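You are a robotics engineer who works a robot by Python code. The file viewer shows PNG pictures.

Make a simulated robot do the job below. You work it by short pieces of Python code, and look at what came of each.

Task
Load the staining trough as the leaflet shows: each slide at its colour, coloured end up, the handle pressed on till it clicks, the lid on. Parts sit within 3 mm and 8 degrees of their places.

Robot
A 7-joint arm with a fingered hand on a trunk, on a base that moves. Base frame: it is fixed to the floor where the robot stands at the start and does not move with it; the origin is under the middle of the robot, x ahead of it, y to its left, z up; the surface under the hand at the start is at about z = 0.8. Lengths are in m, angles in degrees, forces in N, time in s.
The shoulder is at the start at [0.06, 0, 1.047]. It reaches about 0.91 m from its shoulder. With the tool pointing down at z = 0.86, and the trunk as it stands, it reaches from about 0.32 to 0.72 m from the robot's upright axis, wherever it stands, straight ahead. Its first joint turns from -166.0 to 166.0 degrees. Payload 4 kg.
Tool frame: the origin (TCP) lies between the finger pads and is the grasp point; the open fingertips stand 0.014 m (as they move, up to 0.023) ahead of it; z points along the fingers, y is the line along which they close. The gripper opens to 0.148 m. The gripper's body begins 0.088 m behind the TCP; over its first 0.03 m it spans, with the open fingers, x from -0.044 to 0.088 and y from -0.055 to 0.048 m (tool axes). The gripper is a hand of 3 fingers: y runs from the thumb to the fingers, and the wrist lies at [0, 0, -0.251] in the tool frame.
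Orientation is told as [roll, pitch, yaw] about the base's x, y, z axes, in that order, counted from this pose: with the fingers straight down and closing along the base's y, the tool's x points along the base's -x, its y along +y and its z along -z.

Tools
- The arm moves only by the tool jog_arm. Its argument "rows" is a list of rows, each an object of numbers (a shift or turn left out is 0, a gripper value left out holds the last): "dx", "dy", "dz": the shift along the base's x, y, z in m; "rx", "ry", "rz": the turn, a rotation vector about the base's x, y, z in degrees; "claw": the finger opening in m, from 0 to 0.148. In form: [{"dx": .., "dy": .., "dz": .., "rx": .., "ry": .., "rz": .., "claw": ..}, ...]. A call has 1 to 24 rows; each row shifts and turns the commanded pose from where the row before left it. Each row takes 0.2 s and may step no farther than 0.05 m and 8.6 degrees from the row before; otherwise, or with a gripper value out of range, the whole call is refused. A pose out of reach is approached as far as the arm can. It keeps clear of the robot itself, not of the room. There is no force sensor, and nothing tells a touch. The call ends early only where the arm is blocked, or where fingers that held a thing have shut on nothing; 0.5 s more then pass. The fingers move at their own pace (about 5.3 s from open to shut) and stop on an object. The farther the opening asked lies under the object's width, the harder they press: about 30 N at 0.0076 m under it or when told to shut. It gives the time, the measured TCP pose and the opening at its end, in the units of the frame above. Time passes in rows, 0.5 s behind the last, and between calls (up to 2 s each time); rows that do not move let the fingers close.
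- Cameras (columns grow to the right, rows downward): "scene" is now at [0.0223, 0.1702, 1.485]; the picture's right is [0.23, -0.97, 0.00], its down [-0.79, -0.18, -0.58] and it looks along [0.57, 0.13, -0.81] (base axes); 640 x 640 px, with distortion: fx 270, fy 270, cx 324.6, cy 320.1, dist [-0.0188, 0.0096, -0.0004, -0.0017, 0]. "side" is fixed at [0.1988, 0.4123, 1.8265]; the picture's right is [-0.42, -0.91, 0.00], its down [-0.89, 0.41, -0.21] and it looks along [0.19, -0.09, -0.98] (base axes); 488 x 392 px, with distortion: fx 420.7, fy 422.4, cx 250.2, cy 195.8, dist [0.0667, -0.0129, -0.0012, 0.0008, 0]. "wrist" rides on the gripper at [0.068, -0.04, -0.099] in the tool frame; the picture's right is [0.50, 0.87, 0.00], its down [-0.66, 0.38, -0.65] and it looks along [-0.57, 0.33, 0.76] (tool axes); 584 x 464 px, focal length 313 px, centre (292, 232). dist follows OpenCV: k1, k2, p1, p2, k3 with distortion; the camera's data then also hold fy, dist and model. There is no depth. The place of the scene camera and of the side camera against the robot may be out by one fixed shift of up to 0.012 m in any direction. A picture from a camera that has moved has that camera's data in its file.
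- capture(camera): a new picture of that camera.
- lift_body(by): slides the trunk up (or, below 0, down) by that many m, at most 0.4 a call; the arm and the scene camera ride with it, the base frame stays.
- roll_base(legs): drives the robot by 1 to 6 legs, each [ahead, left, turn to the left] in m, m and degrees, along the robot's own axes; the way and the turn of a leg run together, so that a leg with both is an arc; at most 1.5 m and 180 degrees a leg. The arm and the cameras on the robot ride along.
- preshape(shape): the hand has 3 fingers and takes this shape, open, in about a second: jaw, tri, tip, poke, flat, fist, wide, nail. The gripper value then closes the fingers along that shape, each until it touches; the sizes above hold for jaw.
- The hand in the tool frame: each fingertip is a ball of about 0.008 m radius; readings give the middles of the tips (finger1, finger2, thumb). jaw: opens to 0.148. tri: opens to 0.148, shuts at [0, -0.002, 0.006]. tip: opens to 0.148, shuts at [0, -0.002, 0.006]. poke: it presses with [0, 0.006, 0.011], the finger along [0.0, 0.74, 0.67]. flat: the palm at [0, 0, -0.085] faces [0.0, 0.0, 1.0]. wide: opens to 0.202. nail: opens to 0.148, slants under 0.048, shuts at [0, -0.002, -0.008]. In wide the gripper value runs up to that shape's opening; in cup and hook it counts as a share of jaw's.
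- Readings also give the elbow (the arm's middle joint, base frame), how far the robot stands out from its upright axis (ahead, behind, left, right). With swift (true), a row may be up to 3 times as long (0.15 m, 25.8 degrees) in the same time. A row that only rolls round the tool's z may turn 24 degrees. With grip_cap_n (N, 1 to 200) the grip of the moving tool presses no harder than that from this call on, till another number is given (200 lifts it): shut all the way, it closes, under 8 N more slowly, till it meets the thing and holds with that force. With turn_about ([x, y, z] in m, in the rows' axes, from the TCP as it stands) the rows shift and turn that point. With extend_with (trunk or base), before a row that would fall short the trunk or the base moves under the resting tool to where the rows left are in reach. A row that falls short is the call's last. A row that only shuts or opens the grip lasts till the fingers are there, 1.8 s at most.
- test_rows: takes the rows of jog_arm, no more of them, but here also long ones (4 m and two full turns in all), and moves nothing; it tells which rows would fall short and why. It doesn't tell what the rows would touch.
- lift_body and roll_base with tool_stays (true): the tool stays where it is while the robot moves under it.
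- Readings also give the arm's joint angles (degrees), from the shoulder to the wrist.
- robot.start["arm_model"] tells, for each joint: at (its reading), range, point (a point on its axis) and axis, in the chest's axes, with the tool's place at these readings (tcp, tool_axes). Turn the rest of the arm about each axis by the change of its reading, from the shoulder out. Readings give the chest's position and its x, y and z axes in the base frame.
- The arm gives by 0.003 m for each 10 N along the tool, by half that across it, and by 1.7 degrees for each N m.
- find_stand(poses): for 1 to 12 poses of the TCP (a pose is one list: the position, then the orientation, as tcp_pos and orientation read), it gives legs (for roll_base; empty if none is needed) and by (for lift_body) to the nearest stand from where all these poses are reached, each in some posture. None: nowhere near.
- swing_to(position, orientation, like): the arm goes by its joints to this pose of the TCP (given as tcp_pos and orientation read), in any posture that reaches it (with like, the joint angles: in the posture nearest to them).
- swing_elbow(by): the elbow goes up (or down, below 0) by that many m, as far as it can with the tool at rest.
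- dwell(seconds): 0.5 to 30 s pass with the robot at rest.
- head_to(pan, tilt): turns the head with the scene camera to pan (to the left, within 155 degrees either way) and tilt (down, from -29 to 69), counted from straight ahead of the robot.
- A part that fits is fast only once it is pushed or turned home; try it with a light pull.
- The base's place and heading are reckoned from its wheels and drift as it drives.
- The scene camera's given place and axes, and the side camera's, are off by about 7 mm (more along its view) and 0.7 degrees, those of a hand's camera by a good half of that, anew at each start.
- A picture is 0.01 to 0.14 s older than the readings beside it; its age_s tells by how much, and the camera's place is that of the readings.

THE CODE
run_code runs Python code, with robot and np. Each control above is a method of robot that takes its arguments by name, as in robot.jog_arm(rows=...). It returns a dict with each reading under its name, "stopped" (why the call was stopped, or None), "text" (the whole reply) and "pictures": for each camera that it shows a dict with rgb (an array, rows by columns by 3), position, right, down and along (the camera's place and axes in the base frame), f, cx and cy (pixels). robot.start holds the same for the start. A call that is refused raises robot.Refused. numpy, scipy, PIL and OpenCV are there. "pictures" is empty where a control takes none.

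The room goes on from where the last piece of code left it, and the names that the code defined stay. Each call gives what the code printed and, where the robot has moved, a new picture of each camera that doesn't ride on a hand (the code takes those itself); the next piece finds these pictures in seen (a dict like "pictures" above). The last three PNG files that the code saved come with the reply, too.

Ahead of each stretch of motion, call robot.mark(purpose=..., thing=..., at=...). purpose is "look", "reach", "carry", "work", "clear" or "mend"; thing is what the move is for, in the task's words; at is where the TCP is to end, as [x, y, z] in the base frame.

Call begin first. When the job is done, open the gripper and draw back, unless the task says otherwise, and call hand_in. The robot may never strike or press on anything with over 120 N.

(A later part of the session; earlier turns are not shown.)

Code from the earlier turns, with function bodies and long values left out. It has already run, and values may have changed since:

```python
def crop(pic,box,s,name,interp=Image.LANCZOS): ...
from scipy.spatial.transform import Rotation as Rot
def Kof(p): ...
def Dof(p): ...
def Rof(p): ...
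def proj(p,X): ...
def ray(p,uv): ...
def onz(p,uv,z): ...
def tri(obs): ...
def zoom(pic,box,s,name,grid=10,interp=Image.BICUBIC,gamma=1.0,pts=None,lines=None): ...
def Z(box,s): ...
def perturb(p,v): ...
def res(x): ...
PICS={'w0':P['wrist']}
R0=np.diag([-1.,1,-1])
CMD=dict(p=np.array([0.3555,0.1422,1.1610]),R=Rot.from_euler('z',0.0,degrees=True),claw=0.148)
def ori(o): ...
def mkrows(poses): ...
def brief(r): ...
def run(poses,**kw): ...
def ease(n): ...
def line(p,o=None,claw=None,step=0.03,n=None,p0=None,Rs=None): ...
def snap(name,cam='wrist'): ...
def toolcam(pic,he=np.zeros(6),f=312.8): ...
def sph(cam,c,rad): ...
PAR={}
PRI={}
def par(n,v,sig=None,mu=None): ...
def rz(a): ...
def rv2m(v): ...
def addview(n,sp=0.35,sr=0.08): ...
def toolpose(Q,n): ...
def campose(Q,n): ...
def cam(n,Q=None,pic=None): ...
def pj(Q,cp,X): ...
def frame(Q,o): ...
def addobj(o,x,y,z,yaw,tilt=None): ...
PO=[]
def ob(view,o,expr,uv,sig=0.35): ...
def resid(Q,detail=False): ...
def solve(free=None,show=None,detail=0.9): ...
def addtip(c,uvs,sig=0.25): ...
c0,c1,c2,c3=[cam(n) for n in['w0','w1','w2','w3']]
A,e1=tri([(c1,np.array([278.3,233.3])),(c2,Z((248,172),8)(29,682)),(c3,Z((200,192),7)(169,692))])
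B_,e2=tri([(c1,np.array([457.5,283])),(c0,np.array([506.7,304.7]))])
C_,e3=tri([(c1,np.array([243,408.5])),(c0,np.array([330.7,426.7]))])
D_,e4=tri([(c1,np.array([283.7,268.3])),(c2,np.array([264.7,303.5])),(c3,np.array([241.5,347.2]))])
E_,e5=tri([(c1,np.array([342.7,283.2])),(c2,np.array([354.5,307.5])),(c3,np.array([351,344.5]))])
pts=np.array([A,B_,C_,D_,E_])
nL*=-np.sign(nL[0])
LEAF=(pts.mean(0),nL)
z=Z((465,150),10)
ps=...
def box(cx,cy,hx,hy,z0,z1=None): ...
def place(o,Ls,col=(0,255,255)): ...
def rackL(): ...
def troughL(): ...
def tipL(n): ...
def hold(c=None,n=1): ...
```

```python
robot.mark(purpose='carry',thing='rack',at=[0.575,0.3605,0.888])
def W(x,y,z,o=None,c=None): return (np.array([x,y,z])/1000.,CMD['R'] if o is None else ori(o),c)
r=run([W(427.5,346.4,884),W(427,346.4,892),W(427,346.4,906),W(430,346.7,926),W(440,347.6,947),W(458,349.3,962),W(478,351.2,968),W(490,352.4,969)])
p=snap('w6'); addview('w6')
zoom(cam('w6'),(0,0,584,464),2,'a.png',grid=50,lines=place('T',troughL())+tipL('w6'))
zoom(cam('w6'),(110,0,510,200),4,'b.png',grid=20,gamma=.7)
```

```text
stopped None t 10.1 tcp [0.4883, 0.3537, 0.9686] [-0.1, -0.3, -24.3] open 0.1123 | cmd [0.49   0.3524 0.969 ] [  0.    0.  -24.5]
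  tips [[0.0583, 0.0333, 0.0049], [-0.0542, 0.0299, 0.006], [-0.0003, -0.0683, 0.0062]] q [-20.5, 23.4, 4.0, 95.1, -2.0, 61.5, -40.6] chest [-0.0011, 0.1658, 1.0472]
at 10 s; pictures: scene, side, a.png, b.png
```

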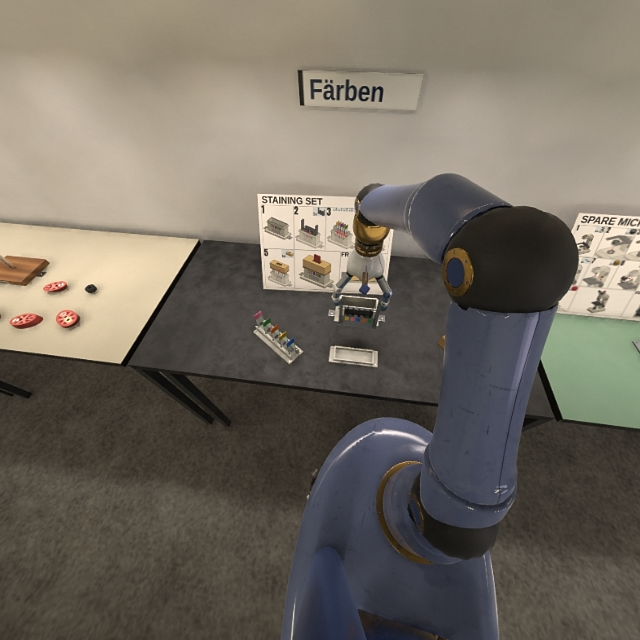

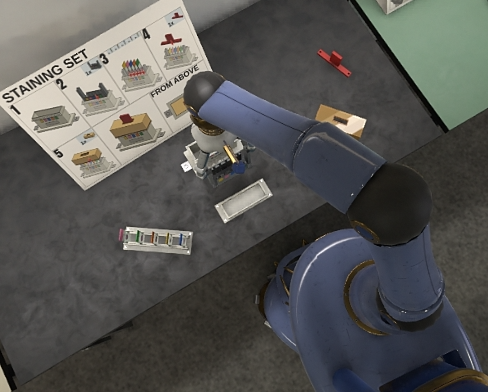

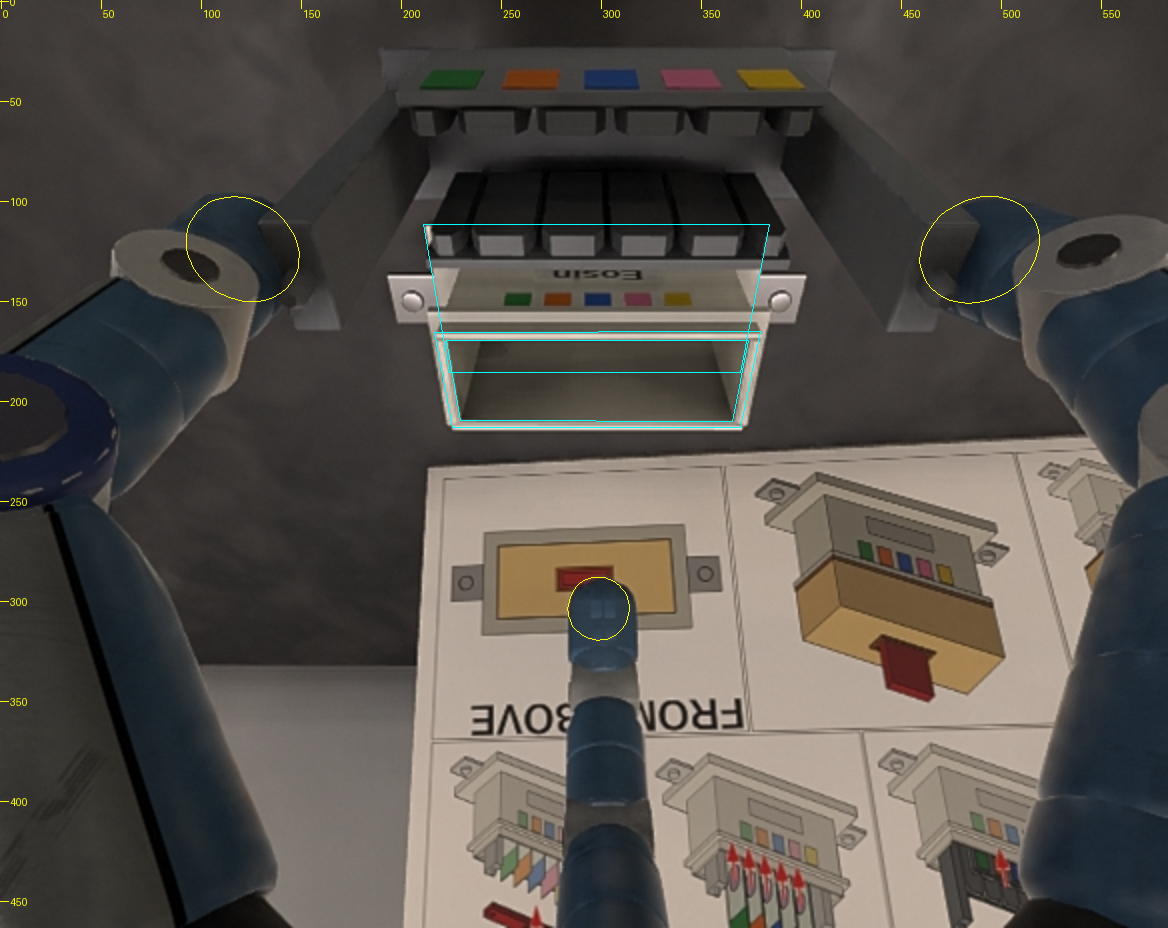

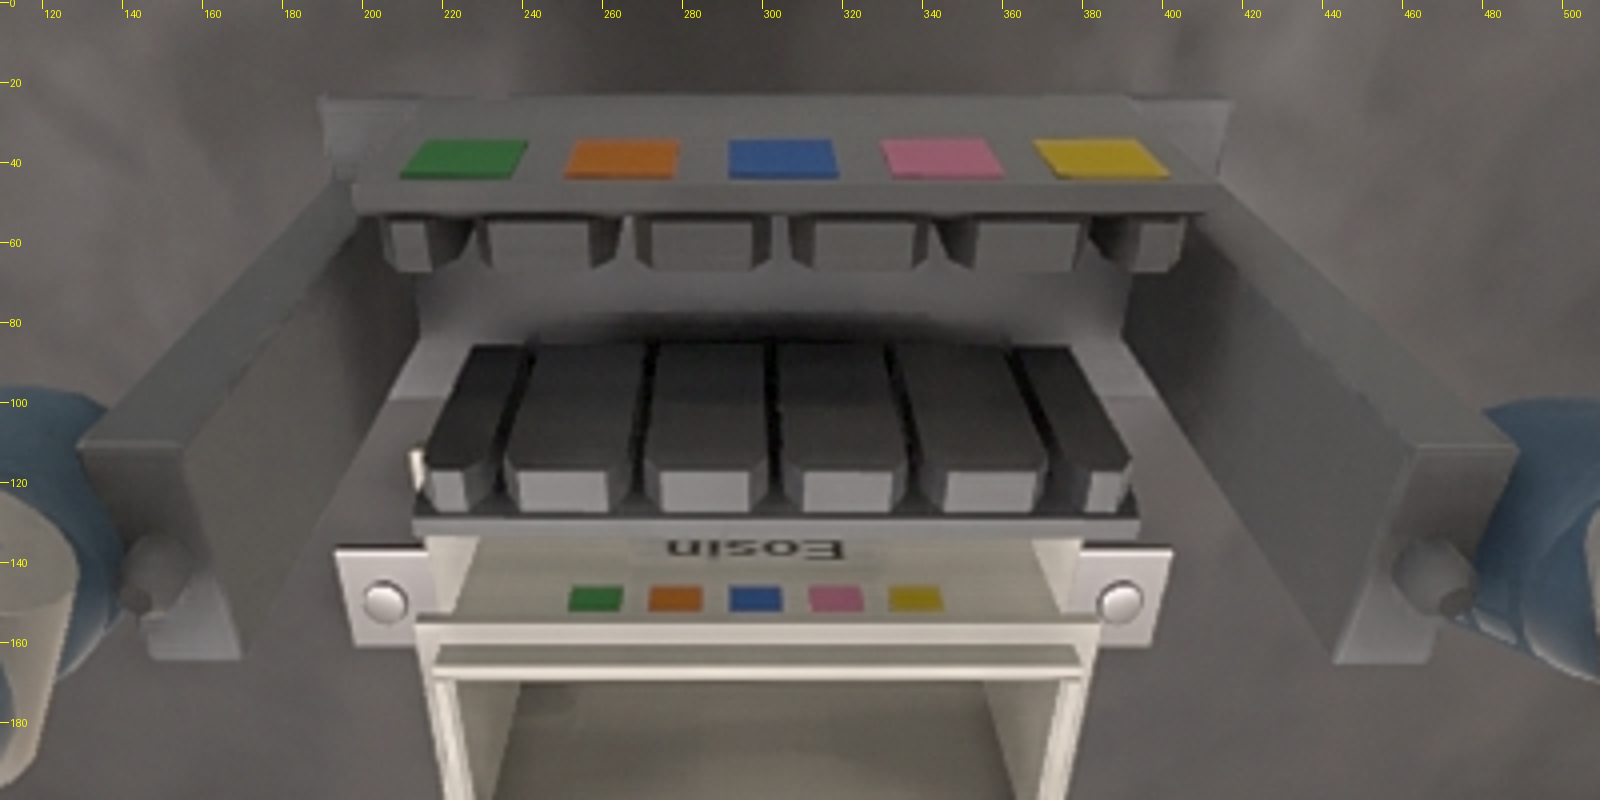

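```python
from scipy.ndimage import map_coordinates,gaussian_filter
EO=[]
def findedge(view,o,ea,eb,pol=0,rng=2.0,t0=.12,t1=.88,minc=2.0,sig=0.25,chan=None,nseg=2,pic=None):
    # pol: +1 if brighter on the right-hand normal (dy,-dx) side; 0 any
    Q=PAR;cp=campose(Q,view);t,R=frame(Q,o)
    ca,cb=compile('('+ea+')','e','eval'),compile('('+eb+')','e','eval')
    a=pj(Q,cp,t+R@np.array(eval(ca,{},Q),float));b=pj(Q,cp,t+R@np.array(eval(cb,{},Q),float))
    L=np.linalg.norm(b-a);u=(b-a)/L;nn=np.array([u[1],-u[0]])
    rgb=PICS[pic or view]['rgb'].astype(float); g=rgb.mean(2) if chan is None else rgb@np.array(chan,float)
    offs=np.arange(-rng-1,rng+1.01,0.1);pts=[]
    ed=np.linspace(t0,t1,nseg+1)
    for s0,s1 in zip(ed[:-1],ed[1:]):
        ts=np.linspace(s0,s1,max(3,int((s1-s0)*L)));base=a+ts[:,None]*(b-a)
        if base.min()<3 or base[:,0].max()>580 or base[:,1].max()>460: continue
        q=base[:,None,:]+offs[None,:,None]*nn
        prof=map_coordinates(g,[q[...,1],q[...,0]],order=1).mean(0)
        gr=prof[20:]-prof[:-20]; oo=offs[10:-10]
        sc=gr*pol if pol else np.abs(gr); i=sc.argmax()
        if sc[i]<minc or i==0 or i==len(sc)-1: continue
        lo=i;hi=i
        while lo>0 and sc[lo-1]>.7*sc[i]: lo-=1
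        while hi<len(sc)-1 and sc[hi+1]>.7*sc[i]: hi+=1
        w=sc[lo:hi+1]-.7*sc[i]; pts.append(base.mean(0)+nn*np.average(oo[lo:hi+1],weights=w))
    if pts: EO.append((view,o,ea+' | '+eb,ca,cb,np.array(pts),sig))
    return len(pts)
_res0=resid
def resid(Q,detail=False):
    cp={};fr={};out=[]
    for view,o,ex,ca,cb,pts,sig in EO:
        if view not in cp: cp[view]=campose(Q,view)
        if o not in fr: fr[o]=frame(Q,o)
        ab=pj(Q,cp[view],fr[o][0]+np.array([eval(ca,{},Q),eval(cb,{},Q)],float)@fr[o][1].T)
        u=ab[1]-ab[0];u/=np.hypot(*u); e=(pts-ab[0])@np.array([u[1],-u[0]]); out.append(e/sig)
        if detail and np.abs(e).max()>detail: print('  edge',view,o,ex,e.round(1))
    return np.concatenate(out+[_res0(Q,detail)])
def rect(view,o,x0,x1,y0,y1,z,pol,sides='FLBR',**kw):
    # horizontal rectangle seen from above; pol=+1: inside brighter
    c={'F':(f'{x0},{y1},{z}',f'{x0},{y0},{z}'),'R':(f'{x0},{y0},{z}',f'{x1},{y0},{z}'),'B':(f'{x1},{y0},{z}',f'{x1},{y1},{z}'),'L':(f'{x1},{y1},{z}',f'{x0},{y1},{z}')}
    return [findedge(view,o,*c[s],pol=pol,**kw) for s in sides]
def drop(view,o=None):
    EO[:]=[e for e in EO if not(e[0]==view and (o is None or e[1]==o))]
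for n in ['w1','w2','w3','w4','w5','w6']:
    for i in range(6): PRI[f'{n}_{i}']=(0,0.5 if i<3 else .1)
addobj('K',456,350,970,5.5,tilt=5)
a=Z((110,0),4)
for ex,q in [('-Rpw,-Rpo,0',(77,444)),('-Rpw,-Rpi,0',(177,444)),('Rpw,-Rpo,0',(152,659)),('Rpw,-Rpi,0',(242,659)),('-Rpw,Rpi,0',(1419,447)),('-Rpw,Rpo,0',(1521,447)),('Rpw,Rpi,0',(1333,663)),('Rpw,Rpo,0',(1426,663)),
  ('-Rwo,-Rpo,Rfz',(319,99)),('-Rwo,Rpo,Rfz',(1233,101)),('Rwo,-Rpo,Rfz',(385,397)),('Rwo,-Rwl,Rwz',(412,534)),('Rwo,Rwl,Rwz',(1139,535)),('Rpw,Rpi,Rfz',(1122,336)),('Rpw,-Rpi,Rfz',(422,335))]:
    if ex!='Rwo,-Rpo,Rfz': ob('w6','K',ex,a(*q),.5)
for ex,q in [('-Tw,-Tl,0',(431,668)),('-Tw,Tl,0',(1084,667)),('-Tfw,-Tfl,Tfz',(416,624)),('-Tfw,Tfl,Tfz',(1101,623)),('-Tw-.3,-2*pitch,Tmz',(596,599)),('-Tw-.3,0,Tmz',(756,599)),('-Tw-.3,2*pitch,Tmz',(916,599))]: ob('w6','T',ex,a(*q),.4)
solve(['w6','K_'])
def rackedges(v,o,posts=True):
    for k in(-1.5,-.5,.5,1.5):
        rect(v,o,'Rti','Rto',f'{k}*pitch-Rth',f'{k}*pitch+Rth','Rtz',1,nseg=1)
    rect(v,o,'Rwi','Rwo','-Rwl','Rwl','Rwz',1,'F')
    rect(v,o,'-Rwo','-Rwi','-Rwl','Rwl','Rwz',1,'B')
    if posts:
        rect(v,o,'-Rpw','Rpw','-Rpo','-Rpi','0',1,'BL',nseg=1);rect(v,o,'-Rpw','Rpw','Rpi','Rpo','0',1,'BR',nseg=1)
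def troughedges(v,outer='B',inner='FLBR',**kw):
    print(rect(v,'T','-Twi','Twi','-Tli','Tli','0',-1,inner,**kw),rect(v,'T','-Tw','Tw','-Tl','Tl','0',1,outer,**kw))
rackedges('w6','K');rackedges('w4','R');rackedges('w3','R');rackedges('w2','R')
troughedges('w6','FB');troughedges('w3','F');troughedges('w2','FB');troughedges('w4','','LR')
for v in['w2','w3','w4']: rect(v,'T','-Tbw','Tbw','-Tbl','Tbl','Tbz',1,'F')
rect('w4','R','-Rpw','Rpw','-Rpo','-Rpi','0',1,'F',nseg=1)
solve(show=['he','f','T','R','K','w6','w4','pitch','B_z','L_z','H_z'])
```

```text
cost 128.3 n 609
  res w6 K -Rpw,Rpi,0 [-1.2 -0.1]
  res w6 K Rwo,-Rwl,Rwz [0.5 1.1]
  res w6 K Rwo,Rwl,Rwz [-0.3  1.4]
  res w6 T -Tw-.3,-2*pitch,Tmz [-0.1  0.9]
w6_0=-0.27±0.27; w6_1=-0.39±0.23; w6_2=-0.04±0.35; w6_3=-0.02±0.09; w6_4=-0.03±0.09; w6_5=-0.02±0.09; K_x=456.61±0.28; K_y=349.78±0.27; K_z=970.73±0.39; K_yaw=5.25±0.12; K_rx=0.06±0.15; K_ry=1.72±0.13
[2, 2, 2, 2] [2, 2]
[2, 2, 2, 2] [2]
[2, 2, 2, 2] [2, 2]
[2, 2] []
cost 176.4 n 741
  res w1 T -Tw,-Tl,Tbz [-0.3 -0.9]
  res w6 K -Rpw,Rpi,0 [-1.4 -0.1]
  res w6 T -Tw-.3,-2*pitch,Tmz [-0.2  0.9]
he0=-3.65±0.28; he1=-0.72±0.41; he2=8.13±0.70; he3=-0.34±0.08; he4=-0.46±0.10; he5=0.10±0.10; f=312.72±0.71; T_x=544.40±0.62; T_y=357.47±0.42; T_z=868.19±0.84; T_yaw=5.49±0.14; Tw=21.10±0.11; Tl=56.36±0.19; Twi=17.92±0.11; Tli=52.84±0.17; Tfw=25.30±0.21; Tfl=60.27±0.22; Tfz=-7.47±0.25; Tbw=35.45±0.20; Tbl=69.83±0.25; Tbz=-61.43±0.27; pitch=14.97±0.05; Tmz=-22.90±0.19; Tsl=79.00±20.00; Tsz=-66.00±20.00; R_x=394.94±0.46; R_y=343.08±0.35; R_z=883.52±0.85; R_yaw=5.45±0.13; B_z=801.89±1.03; Rpo=51.70±0.16; Rpi=44.12±0.14; Rpw=8.81±0.04; Rwl=39.06±0.14; Rwo=16.70±0.09; Rwi=14.70±0.05; Rwz=-38.39±0.20; Rti=9.50±0.04; Rto=13.72±0.06; Rtz=-38.38±0.19; Rth=4.69±0.03; Rfz=-78.16±0.40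; L_z=841.91±1.70; H_z=807.28±1.85; w4_0=-0.40±0.30; w4_1=0.47±0.30; w4_2=0.32±0.35; w4_3=-0.08±0.10; w4_4=-0.05±0.08; w4_5=-0.07±0.07; w6_0=0.18±0.35; w6_1=-0.24±0.35; w6_2=-0.35±0.36; w6_3=-0.03±0.09; w6_4=0.00±0.09; w6_5=0.00±0.09; K_x=457.05±0.52; K_y=349.98±0.40; K_z=970.32±0.79; K_yaw=5.24±0.16; K_rx=-0.03±0.16; K_ry=1.87±0.14
at 10 s; pictures: none, as the robot has not moved
```

```python
def toolfor(view,o,target,yaw,actual=True):
    # tool pose (cmd units) that brings held object o (seen in view) to target, upright with yaw
    t,R=toolpose(PAR,view) if actual else (1000*PICS[view]['cmd']['p'],PICS[view]['cmd']['R'].as_matrix()@R0)
    to,Ro=frame(PAR,o); D=rz(yaw)@Ro.T
    return (np.array(target)+D@(t-to))/1000, Rot.from_matrix(D@R@R0)
def Tpt(x,y,z):
    t,R=frame(PAR,'T'); return t+R@np.array([x,y,z],float)
pp,RR=toolfor('w6','K',Tpt(0,0,87),PAR['T_yaw']); print(pp,RR.as_euler('xyz',degrees=True))
ps=line(pp,RR,n=6)
ps=[(q+np.array([0,0,0.006*np.sin(np.pi*s)]),Q,c) for (q,Q,c),s in zip(ps,ease(6))]
r=run(ps)
p=snap('w7'); addview('w7',.5,.1)
addobj('K7',*Tpt(0,0,87),5.5,tilt=5)
zoom(cam('w7'),(0,0,584,464),2,'a.png',grid=50,lines=place('T',troughL())+place('K7',rackL(),(255,0,255)))
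zoom(cam('w7'),(110,0,510,200),4,'b.png',grid=20,gamma=.7)
```

```text
[0.57676125 0.36032844 0.95438837] [  0.85802508  -1.74601331 -24.17056859]
stopped None t 11.7 tcp [0.5768, 0.362, 0.9543] [0.7, -1.5, -24.3] open 0.1123 | cmd [0.5768 0.3603 0.9544] [  0.86  -1.75 -24.17]
  tips [[0.0583, 0.0333, 0.0049], [-0.0542, 0.0299, 0.006], [-0.0003, -0.0683, 0.0062]] q [-18.7, 37.1, 3.6, 75.2, -2.8, 66.2, -43.1] chest [-0.0009, 0.1659, 1.0472]
at 12 s; pictures: scene, side, a.png, b.png
```

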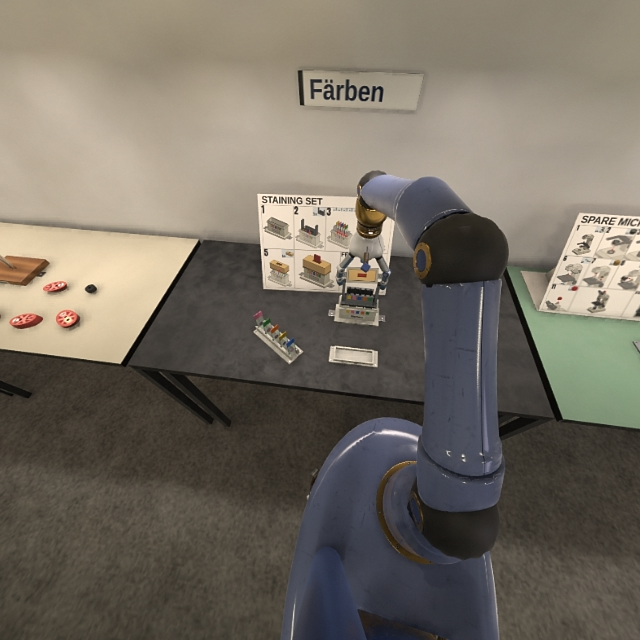

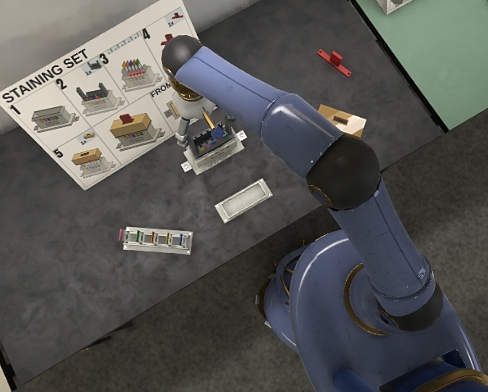

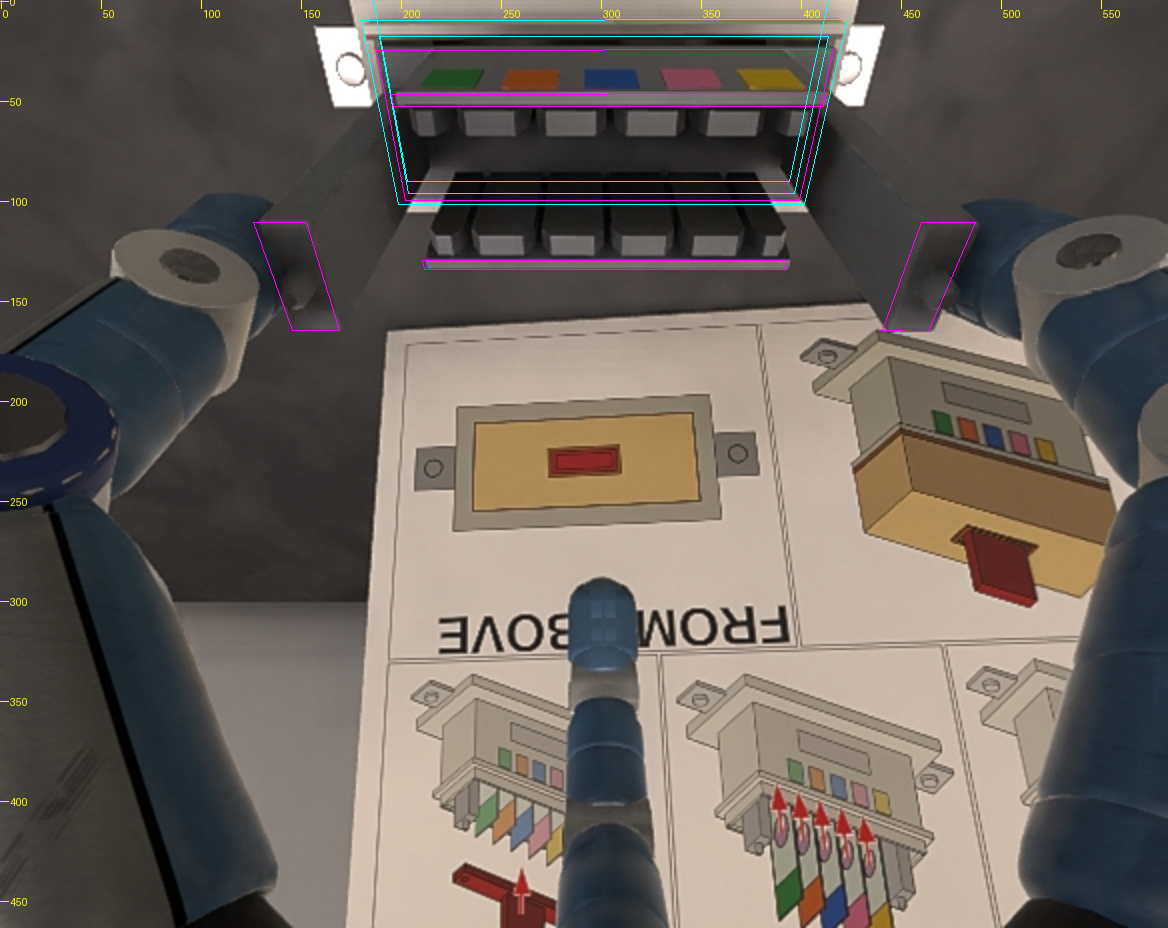

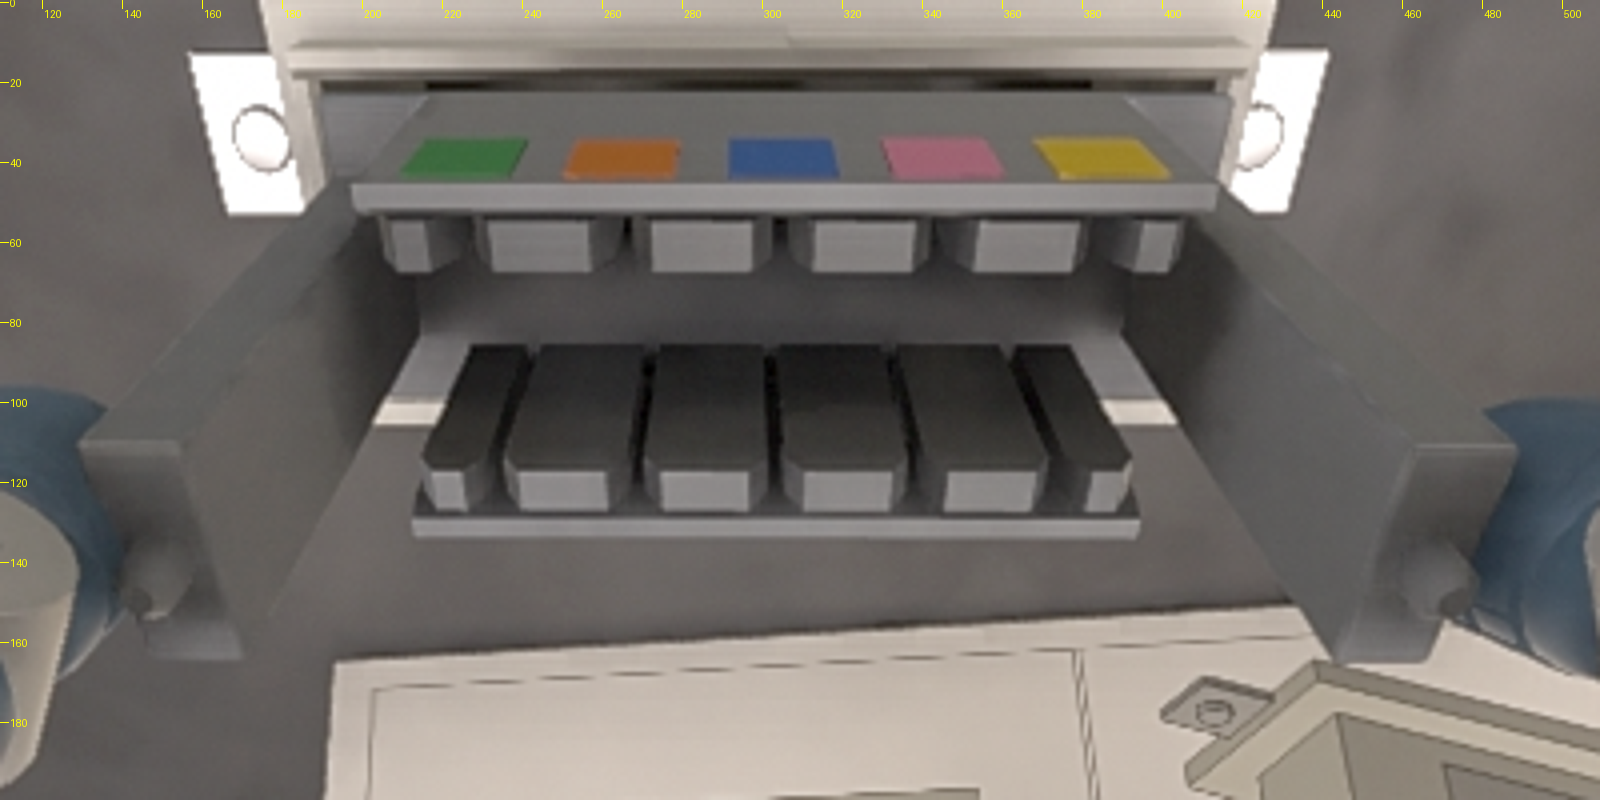

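```python
a=Z((110,0),4)
print(findedge('w7','T','Tfw,-55,Tfz','Tfw,-46,Tfz',pol=1,nseg=1),findedge('w7','T','Tfw,47,Tfz','Tfw,56,Tfz',pol=1,nseg=1))
print(rect('w7','T','-Twi','Twi','-Tli','Tli','0',-1,'F',rng=3), rect('w7','T','-Tw','Tw','-Tl','Tl','0',1,'F',rng=3))
print(findedge('w7','T','-17,-Tli,0','-9,-Tli,0',pol=-1,nseg=1),findedge('w7','T','-17,-Tl,0','-8,-Tl,0',nseg=1))
print(findedge('w7','T','-19,-Tbl,Tbz','-12,-Tbl,Tbz',pol=1,nseg=1),findedge('w7','T','-12,Tbl,Tbz','-19,Tbl,Tbz',pol=1,nseg=1))
par('Tel',90,10);par('Tew',11,5);par('Tez',-66,5)
for v,zz,qs in [('w7',a,[(189,53),(229,213),(1329,50),(1286,212)]),('w6',a,[(335,552),(356,646),(1173,552),(1151,646)]),('w3',Z((200,192),7),[(62,182),(85,303),(1390,195),(1356,314)])]:
    for ex,q in zip(['-Tew,-Tel,Tez','Tew,-Tel,Tez','-Tew,Tel,Tez','Tew,Tel,Tez'],qs): ob(v,'T',ex,zz(*q),.4)
for ex,q in [('-Rpw,-Rpo,0',(77,443)),('Rpw,-Rpi,0',(244,658)),('-Rpw,Rpo,0',(1519,446)),('Rpw,Rpi,0',(1333,662)),('-Rwo,-Rpo,Rfz',(320,98)),('-Rwo,Rpo,Rfz',(1232,100)),('-Rwo,-Rwl,Rwz',(352,184)),('-Rwo,Rwl,Rwz',(1217,185))]: ob('w7','K7',ex,a(*q),.5)
rackedges('w7','K7',False)
solve(show=['he','f','T_','Tw','Tl','Te','K7','w7'])
def rel(o,ref,pt=(0,0,0)):
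    t,R=frame(PAR,o);t2,R2=frame(PAR,ref); return (R2.T@(t+R@np.array(pt,float)-t2)).round(2),Rot.from_matrix(R2.T@R).as_rotvec(degrees=True).round(2)
print(rel('K7','T',(0,0,-81.5)),rel('K7','T'))
zoom(cam('w7'),(150,0,450,120),5,'a.png',grid=20,gamma=.8,lines=place('T',troughL()[:2]))
```

```text
1 1
[2] [0]
0 0
0 0
cost 198.6 n 820
  res w1 T -Tw,-Tl,Tbz [-0.3 -0.9]
  res w6 K -Rpw,Rpi,0 [-1.3 -0. ]
  res w6 K Rpw,Rpi,Rfz [-0.9  0.2]
he0=-3.57±0.26; he1=-0.59±0.40; he2=8.47±0.70; he3=-0.28±0.07; he4=-0.49±0.09; he5=0.10±0.08; f=311.97±0.66; T_x=544.15±0.55; T_y=357.29±0.36; T_z=868.30±0.82; T_yaw=5.48±0.12; Tw=21.10±0.11; Tl=56.39±0.17; Twi=18.13±0.11; Tli=52.86±0.15; w7_0=0.44±0.39; w7_1=0.12±0.38; w7_2=-0.09±0.40; w7_3=0.00±0.09; w7_4=0.37±0.14; w7_5=-0.03±0.07; K7_x=544.75±0.56; K7_y=358.29±0.41; K7_z=955.19±0.80; K7_yaw=5.34±0.15; K7_rx=0.02±0.18; K7_ry=0.50±0.17; Tel=91.50±0.30; Tew=11.40±0.10; Tez=-66.46±0.33
(array([-0.03,  0.96,  5.4 ]), array([ 0.02,  0.5 , -0.15])) (array([ 0.69,  0.93, 86.9 ]), array([ 0.02,  0.5 , -0.15]))
at 12 s; pictures: a.png
```

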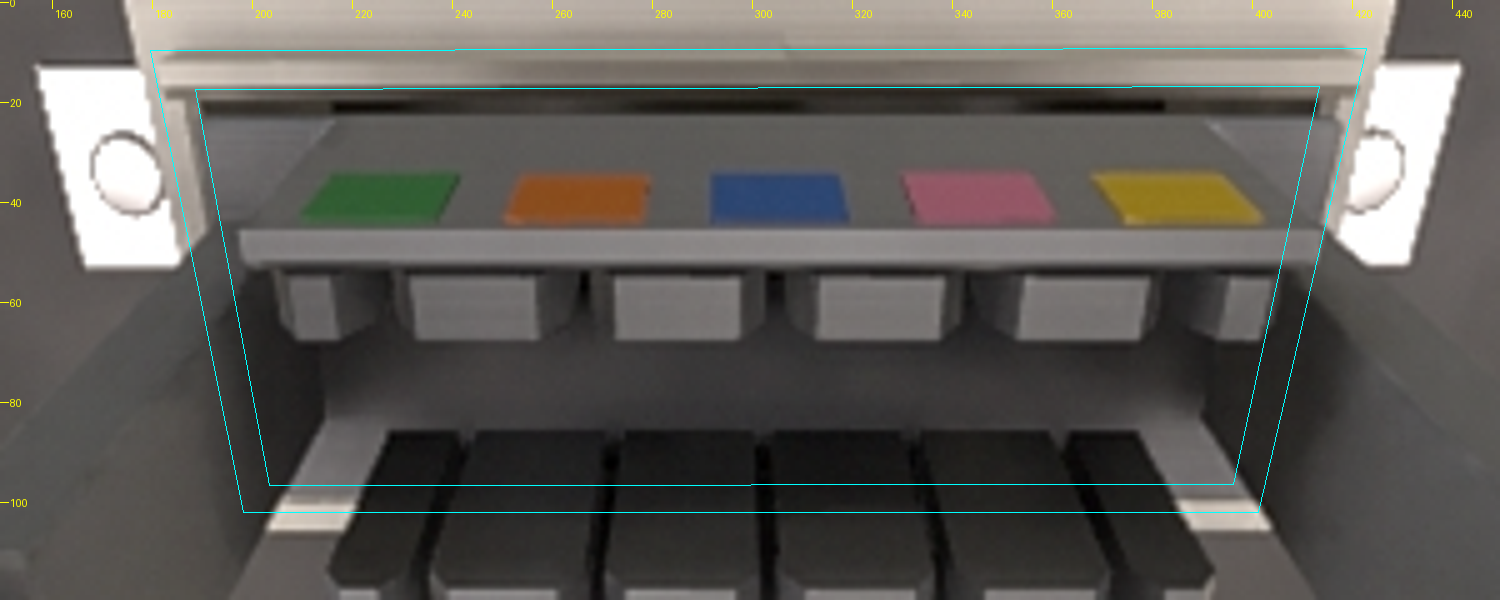

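```python
def D(dx,dy,dz,c=None,o=None,yaw=None):
    # offset in trough axes (mm) from the present command
    return (CMD['p']+rz(PAR['T_yaw'] if yaw is None else yaw)@np.array([dx,dy,dz])/1000.,CMD['R'] if o is None else ori(o),c)
r=run([D(-.2,-.9,-2),D(-.2,-.9,-6),D(-.2,-.9,-11)])
p=snap('w8')
zoom(p,(110,0,510,200),4,'b.png',grid=20,gamma=.7)
```

```text
stopped None t 12.7 tcp [0.5763, 0.3598, 0.9424] [0.9, -1.5, -24.3] open 0.1123 | cmd [0.5766 0.3594 0.9434] [  0.86  -1.75 -24.17]
  tips [[0.0583, 0.0333, 0.0049], [-0.0542, 0.0299, 0.006], [-0.0003, -0.0683, 0.0062]] q [-18.6, 37.6, 3.6, 76.4, -2.9, 64.4, -43.1] chest [-0.0009, 0.1658, 1.0472]
at 13 s; pictures: scene, side, b.png
```

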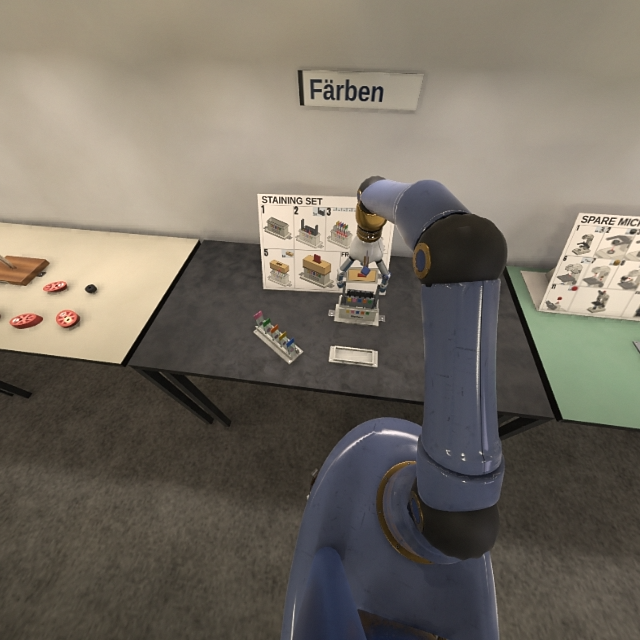

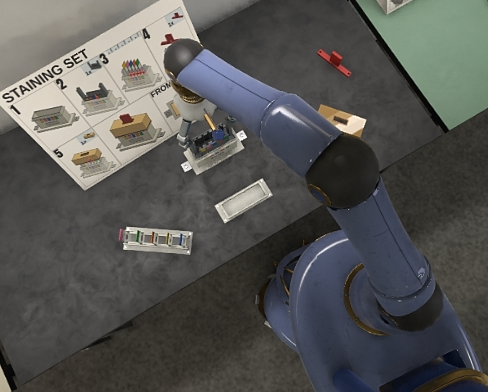

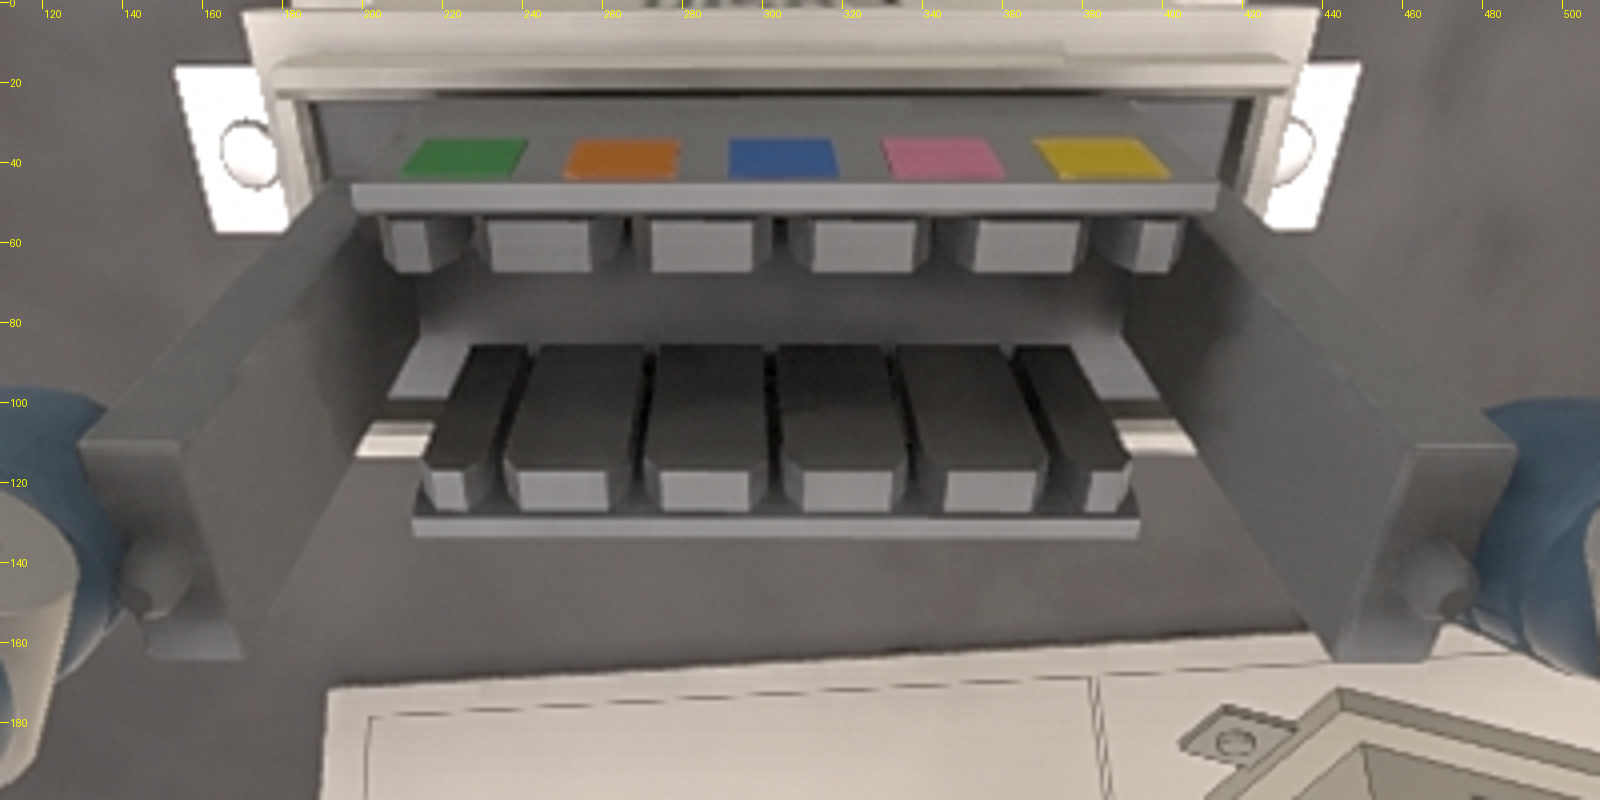

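```python
r=run([D(0,0,-8),D(0,0,-21),D(0,0,-35),D(0,0,-46),D(0,0,-52.5),D(0,0,-55.7)])
p=snap('w9'); addview('w9',.5,.12)
zoom(p,(60,0,560,200),3,'b.png',grid=20,gamma=.7)
```

```text
stopped None t 14.2 tcp [0.5761, 0.3619, 0.8888] [0.9, -1.5, -24.3] open 0.1123 | cmd [0.5766 0.3594 0.8877] [  0.86  -1.75 -24.17]
  tips [[0.0583, 0.0333, 0.0049], [-0.0542, 0.0299, 0.006], [-0.0003, -0.0683, 0.0062]] q [-18.6, 41.3, 3.6, 80.1, -3.3, 57.0, -42.7] chest [-0.0009, 0.1658, 1.0472]
at 14 s; pictures: scene, side, b.png
```

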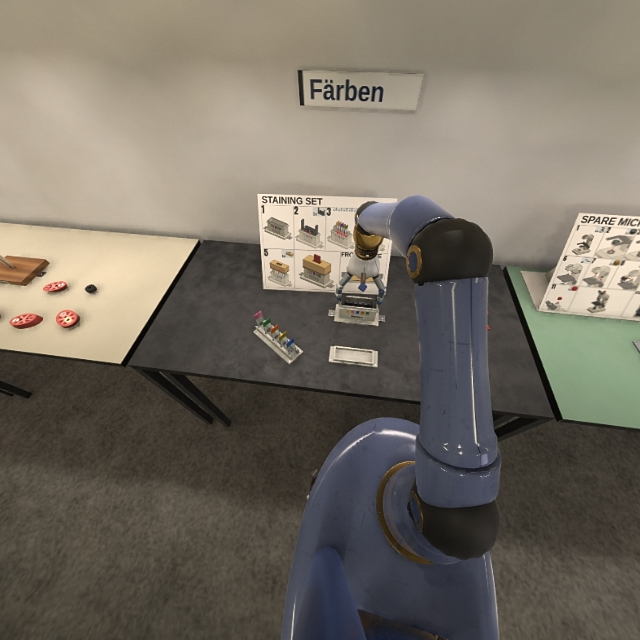

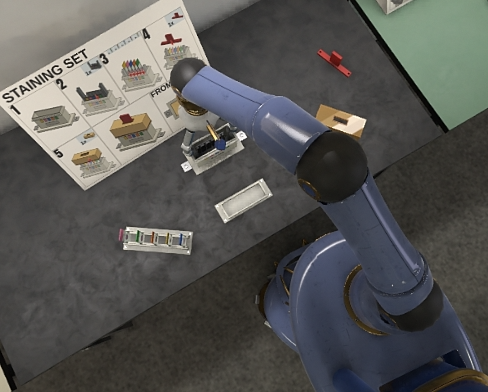

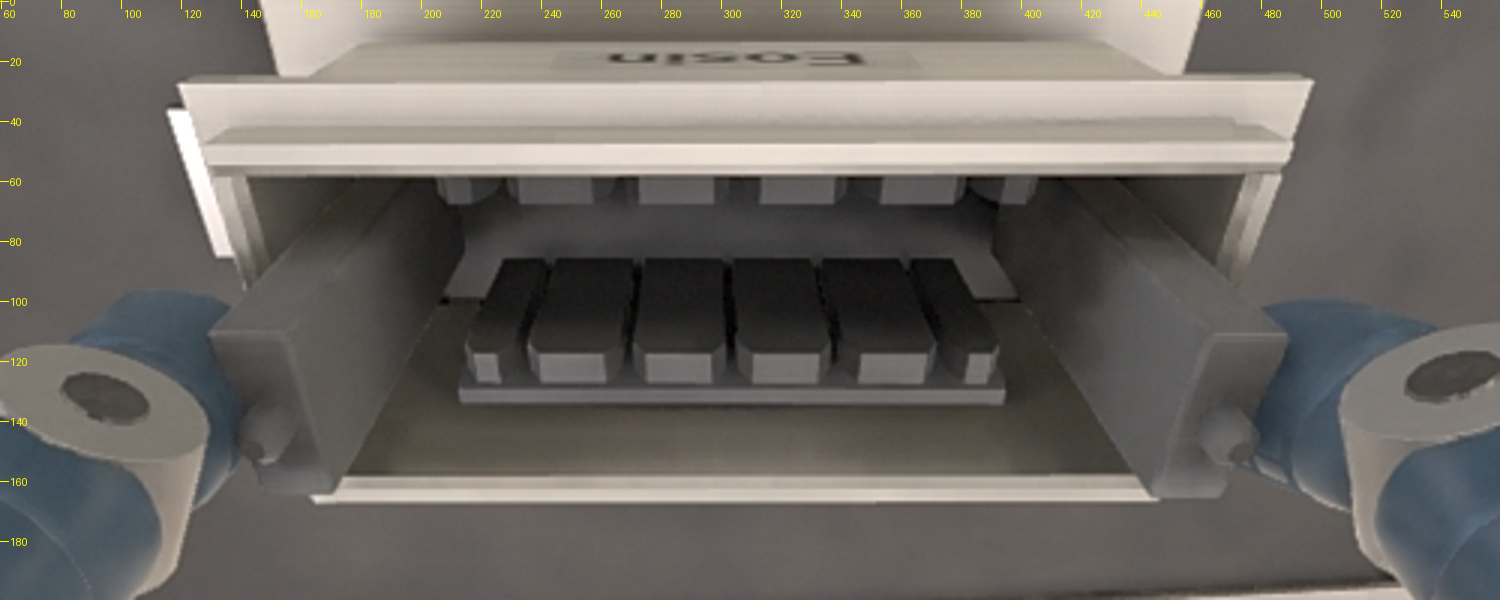

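```python
robot.mark(purpose='clear',thing='rack',at=[0.5766,0.3594,0.92])
r=run(hold(0.132,1))
p=snap('w10'); addview('w10',.5,.12)
zoom(p,(100,0,510,200),4,'b.png',grid=20,gamma=.7)
```

```text
stopped None t 15.7 tcp [0.5761, 0.3619, 0.8892] [0.9, -1.5, -24.3] open 0.1324 | cmd [0.5766 0.3594 0.8877] [  0.86  -1.75 -24.17]
  tips [[0.0647, 0.0367, 0.0057], [-0.064, 0.036, 0.0063], [-0.0004, -0.0739, 0.0062]] q [-18.6, 41.3, 3.6, 80.1, -3.3, 57.0, -42.7] chest [-0.0009, 0.1658, 1.0472]
at 16 s; pictures: scene, side, b.png
```

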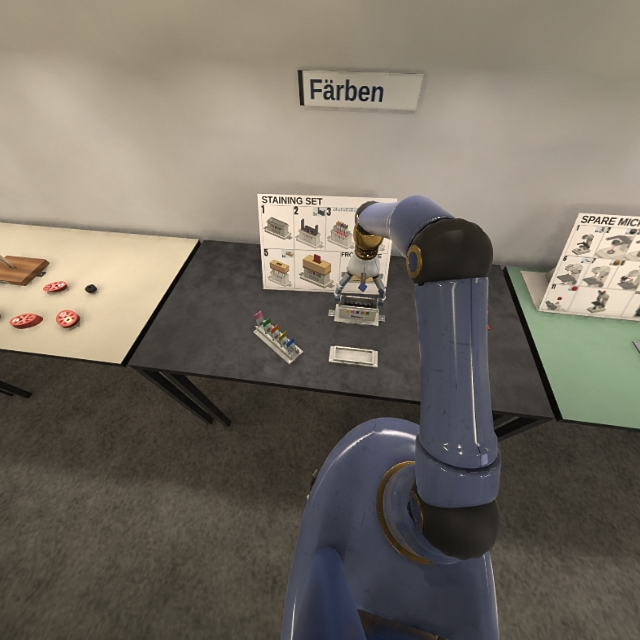

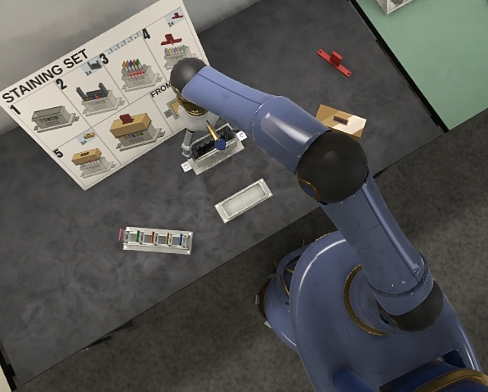

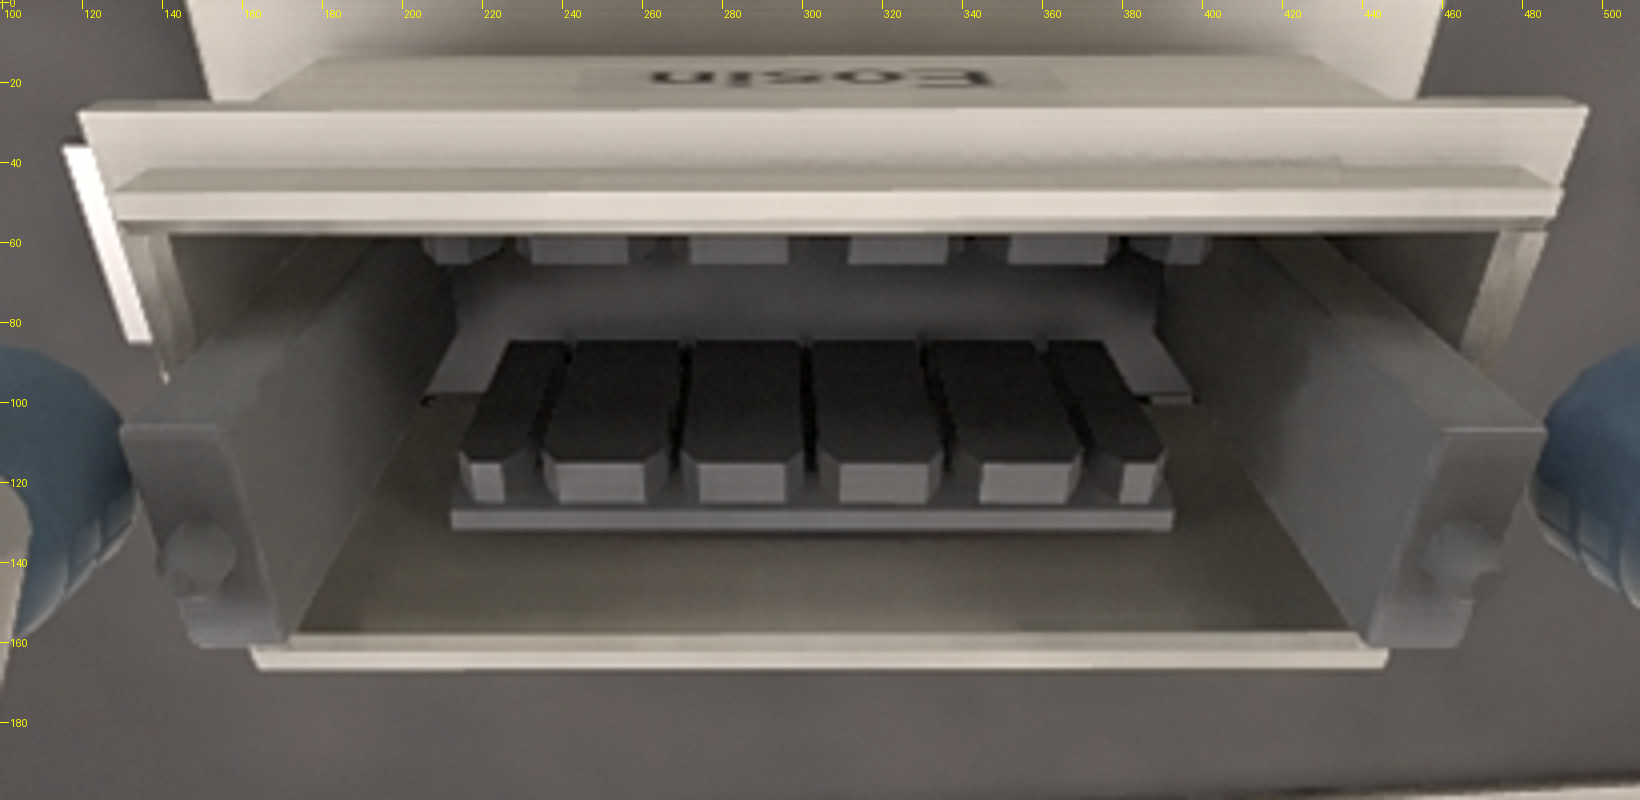

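```python
EO[:]=[e for e in EO if 'Twi' not in e[2] and 'Tli' not in e[2]]
PO[:]=[e for e in PO if 'Twi' not in e[2]]
PRI['Twi']=(17.8,.1);PRI['Tli']=(52.8,.1)
a=Z((100,0),4)
addobj('G',*Tpt(0,0,20),5.5)
for ex,q in [('-Tfw,-Tfl,Tfz',(77,113)),('-Tfw,Tfl,Tfz',(1590,107)),('-Tw,-Tl,0',(113,192)),('-Tw,Tl,0',(1566,187)),('Tw,-Tl,0',(260,671)),('Tw,Tl,0',(1384,668)),('-Tw,-Tl,Tbz',(321,59)),('-Tw,Tl,Tbz',(1310,55)),('-Tew,-Tel,Tez',(62,146)),('Tew,-Tel,Tez',(129,343))]: ob('w10','T',ex,a(*q),.5)
for ex,q in [('-Rpw,-Rpo,0',(119,426)),('-Rpw,-Rpi,0',(219,427)),('Rpw,-Rpo,0',(195,645)),('Rpw,-Rpi,0',(287,645)),('-Rpw,Rpi,0',(1446,430)),('-Rpw,Rpo,0',(1548,430)),('Rpw,Rpi,0',(1364,647)),('Rpw,Rpo,0',(1456,647)),('Rwo,-Rwl,Rwz',(451,529)),('Rwo,Rwl,Rwz',(1172,530))]: ob('w10','G',ex,a(*q),.5)
solve(['w10','G_'],detail=2)
for k in(-1.5,-.5,.5,1.5):
    rect('w10','G','Rti','Rto',f'{k}*pitch-Rth',f'{k}*pitch+Rth','Rtz',1,nseg=1); rect('w10','G','-Rto','-Rti',f'{k}*pitch-Rth',f'{k}*pitch+Rth','Rtz',1,'B',nseg=1)
solve(show=['he','f','T','G_','w10','pitch'])
print(rel('G','T'))
c1=cam('w1');z=Z((465,150),10)
SL1={'blue':((437,537),(632,466)),'yellow':((460,679),(652,609)),'orange':((483,822),(671,762)),'green':((506,959),(682,903)),'pink':((529,1098),(710,1042))}
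for n,(a,b) in SL1.items():
    p1,p2=onz(c1,z(*a),879),onz(c1,z(*b),879); print(n,((p1+p2)/2).round(1))
```

```text
cost 196.8 n 822
w10_0=-0.73±0.10; w10_1=-0.74±0.12; w10_2=-0.08±0.16; w10_3=0.17±0.09; w10_4=0.04±0.08; w10_5=0.01±0.06; G_x=542.73±0.11; G_y=356.61±0.11; G_z=887.69±0.19; G_yaw=5.29±0.09
cost 154.7 n 842
  res w1 T -Tw,-Tl,Tbz [-0.3 -1. ]
  res w6 K -Rpw,Rpi,0 [-1.3 -0.1]
  res w6 T -Tw-.3,-2*pitch,Tmz [-0.1  0.9]
  res w10 T -Tw,-Tl,0 [-0.9  0.1]
he0=-3.82±0.25; he1=-0.56±0.39; he2=8.06±0.69; he3=-0.28±0.07; he4=-0.40±0.08; he5=0.12±0.08; f=312.88±0.58; T_x=544.68±0.49; T_y=357.57±0.32; T_z=868.43±0.78; T_yaw=5.50±0.11; Tw=21.25±0.08; Tl=56.35±0.15; Twi=17.80±0.10; Tli=52.80±0.10; Tfw=25.27±0.11; Tfl=60.39±0.18; Tfz=-7.92±0.19; Tbw=35.55±0.18; Tbl=69.84±0.22; Tbz=-61.93±0.26; pitch=15.00±0.04; Tmz=-23.26±0.19; Tsl=79.00±20.00; Tsz=-66.00±20.00; Tel=91.71±0.27; Tew=11.47±0.09; Tez=-67.25±0.32; w10_0=-0.07±0.30; w10_1=-0.42±0.32; w10_2=-0.36±0.32; w10_3=0.09±0.09; w10_4=0.16±0.08; w10_5=-0.06±0.07; G_x=543.41±0.48; G_y=356.90±0.32; G_z=887.49±0.78; G_yaw=5.28±0.13
(array([-1.33, -0.54, 19.07]), array([ 0.  ,  0.  , -0.22]))
blue [360.3 517.9 879. ]
yellow [375.3 544.5 879. ]
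orange [392.2 574.2 879. ]
green [409.6 603.9 879. ]
pink [427.7 637.4 879. ]
at 16 s; pictures: none, as the robot has not moved
```

```python
def bez(ctrl,o=None,n=10,claws={},Rs=None):
    pts=[np.array(c,float)/1000 for c in ctrl]; Rs=CMD['R'] if Rs is None else Rs
    R1=Rs if o is None else ori(o); rv=(R1*Rs.inv()).as_rotvec()
    from math import comb
    m=len(pts)-1; T=np.linspace(0,1,400)
    C=sum(comb(m,i)*(T**i*(1-T)**(m-i))[:,None]*pts[i] for i in range(m+1))
    S=np.r_[0,np.cumsum(np.linalg.norm(np.diff(C,axis=0),axis=1))];S/=S[-1]
    return [(np.array([np.interp(s,S,C[:,k]) for k in range(3)]),Rot.from_rotvec(s*rv)*Rs,claws.get(i)) for i,s in enumerate(ease(n))]
def here(): return CMD['p']*1000
robot.mark(purpose='reach',thing='pink slide',at=[0.429,0.640,0.88])
ps=[D(0,0,6),D(0,0,17),D(-1,1,30)]
ps+=bez([ps[-1][0]*1000,[570,370,965],[440,620,960],[429.5,640.5,918]],-30.8,17,{0:0.020})
r=run(ps)
p=snap('w11'); addview('w11',.5,.12)
zoom(cam('w11'),(0,0,584,464),2,'a.png',grid=50,lines=tipL('w11'))
```

```text
stopped None t 20.2 tcp [0.4295, 0.6407, 0.918] [-0.1, -0.1, -30.7] open 0.0214 | cmd [0.4295 0.6405 0.918 ] [  0.    0.  -30.8]
  tips [[0.0149, 0.009, 0.0059], [-0.0152, 0.0089, 0.0052], [-0.0004, -0.0184, 0.0059]] q [-50.3, 50.6, 4.0, 57.3, -3.4, 72.3, -5.4] chest [-0.0009, 0.1658, 1.0476]
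at 20 s; pictures: scene, side, a.png
```

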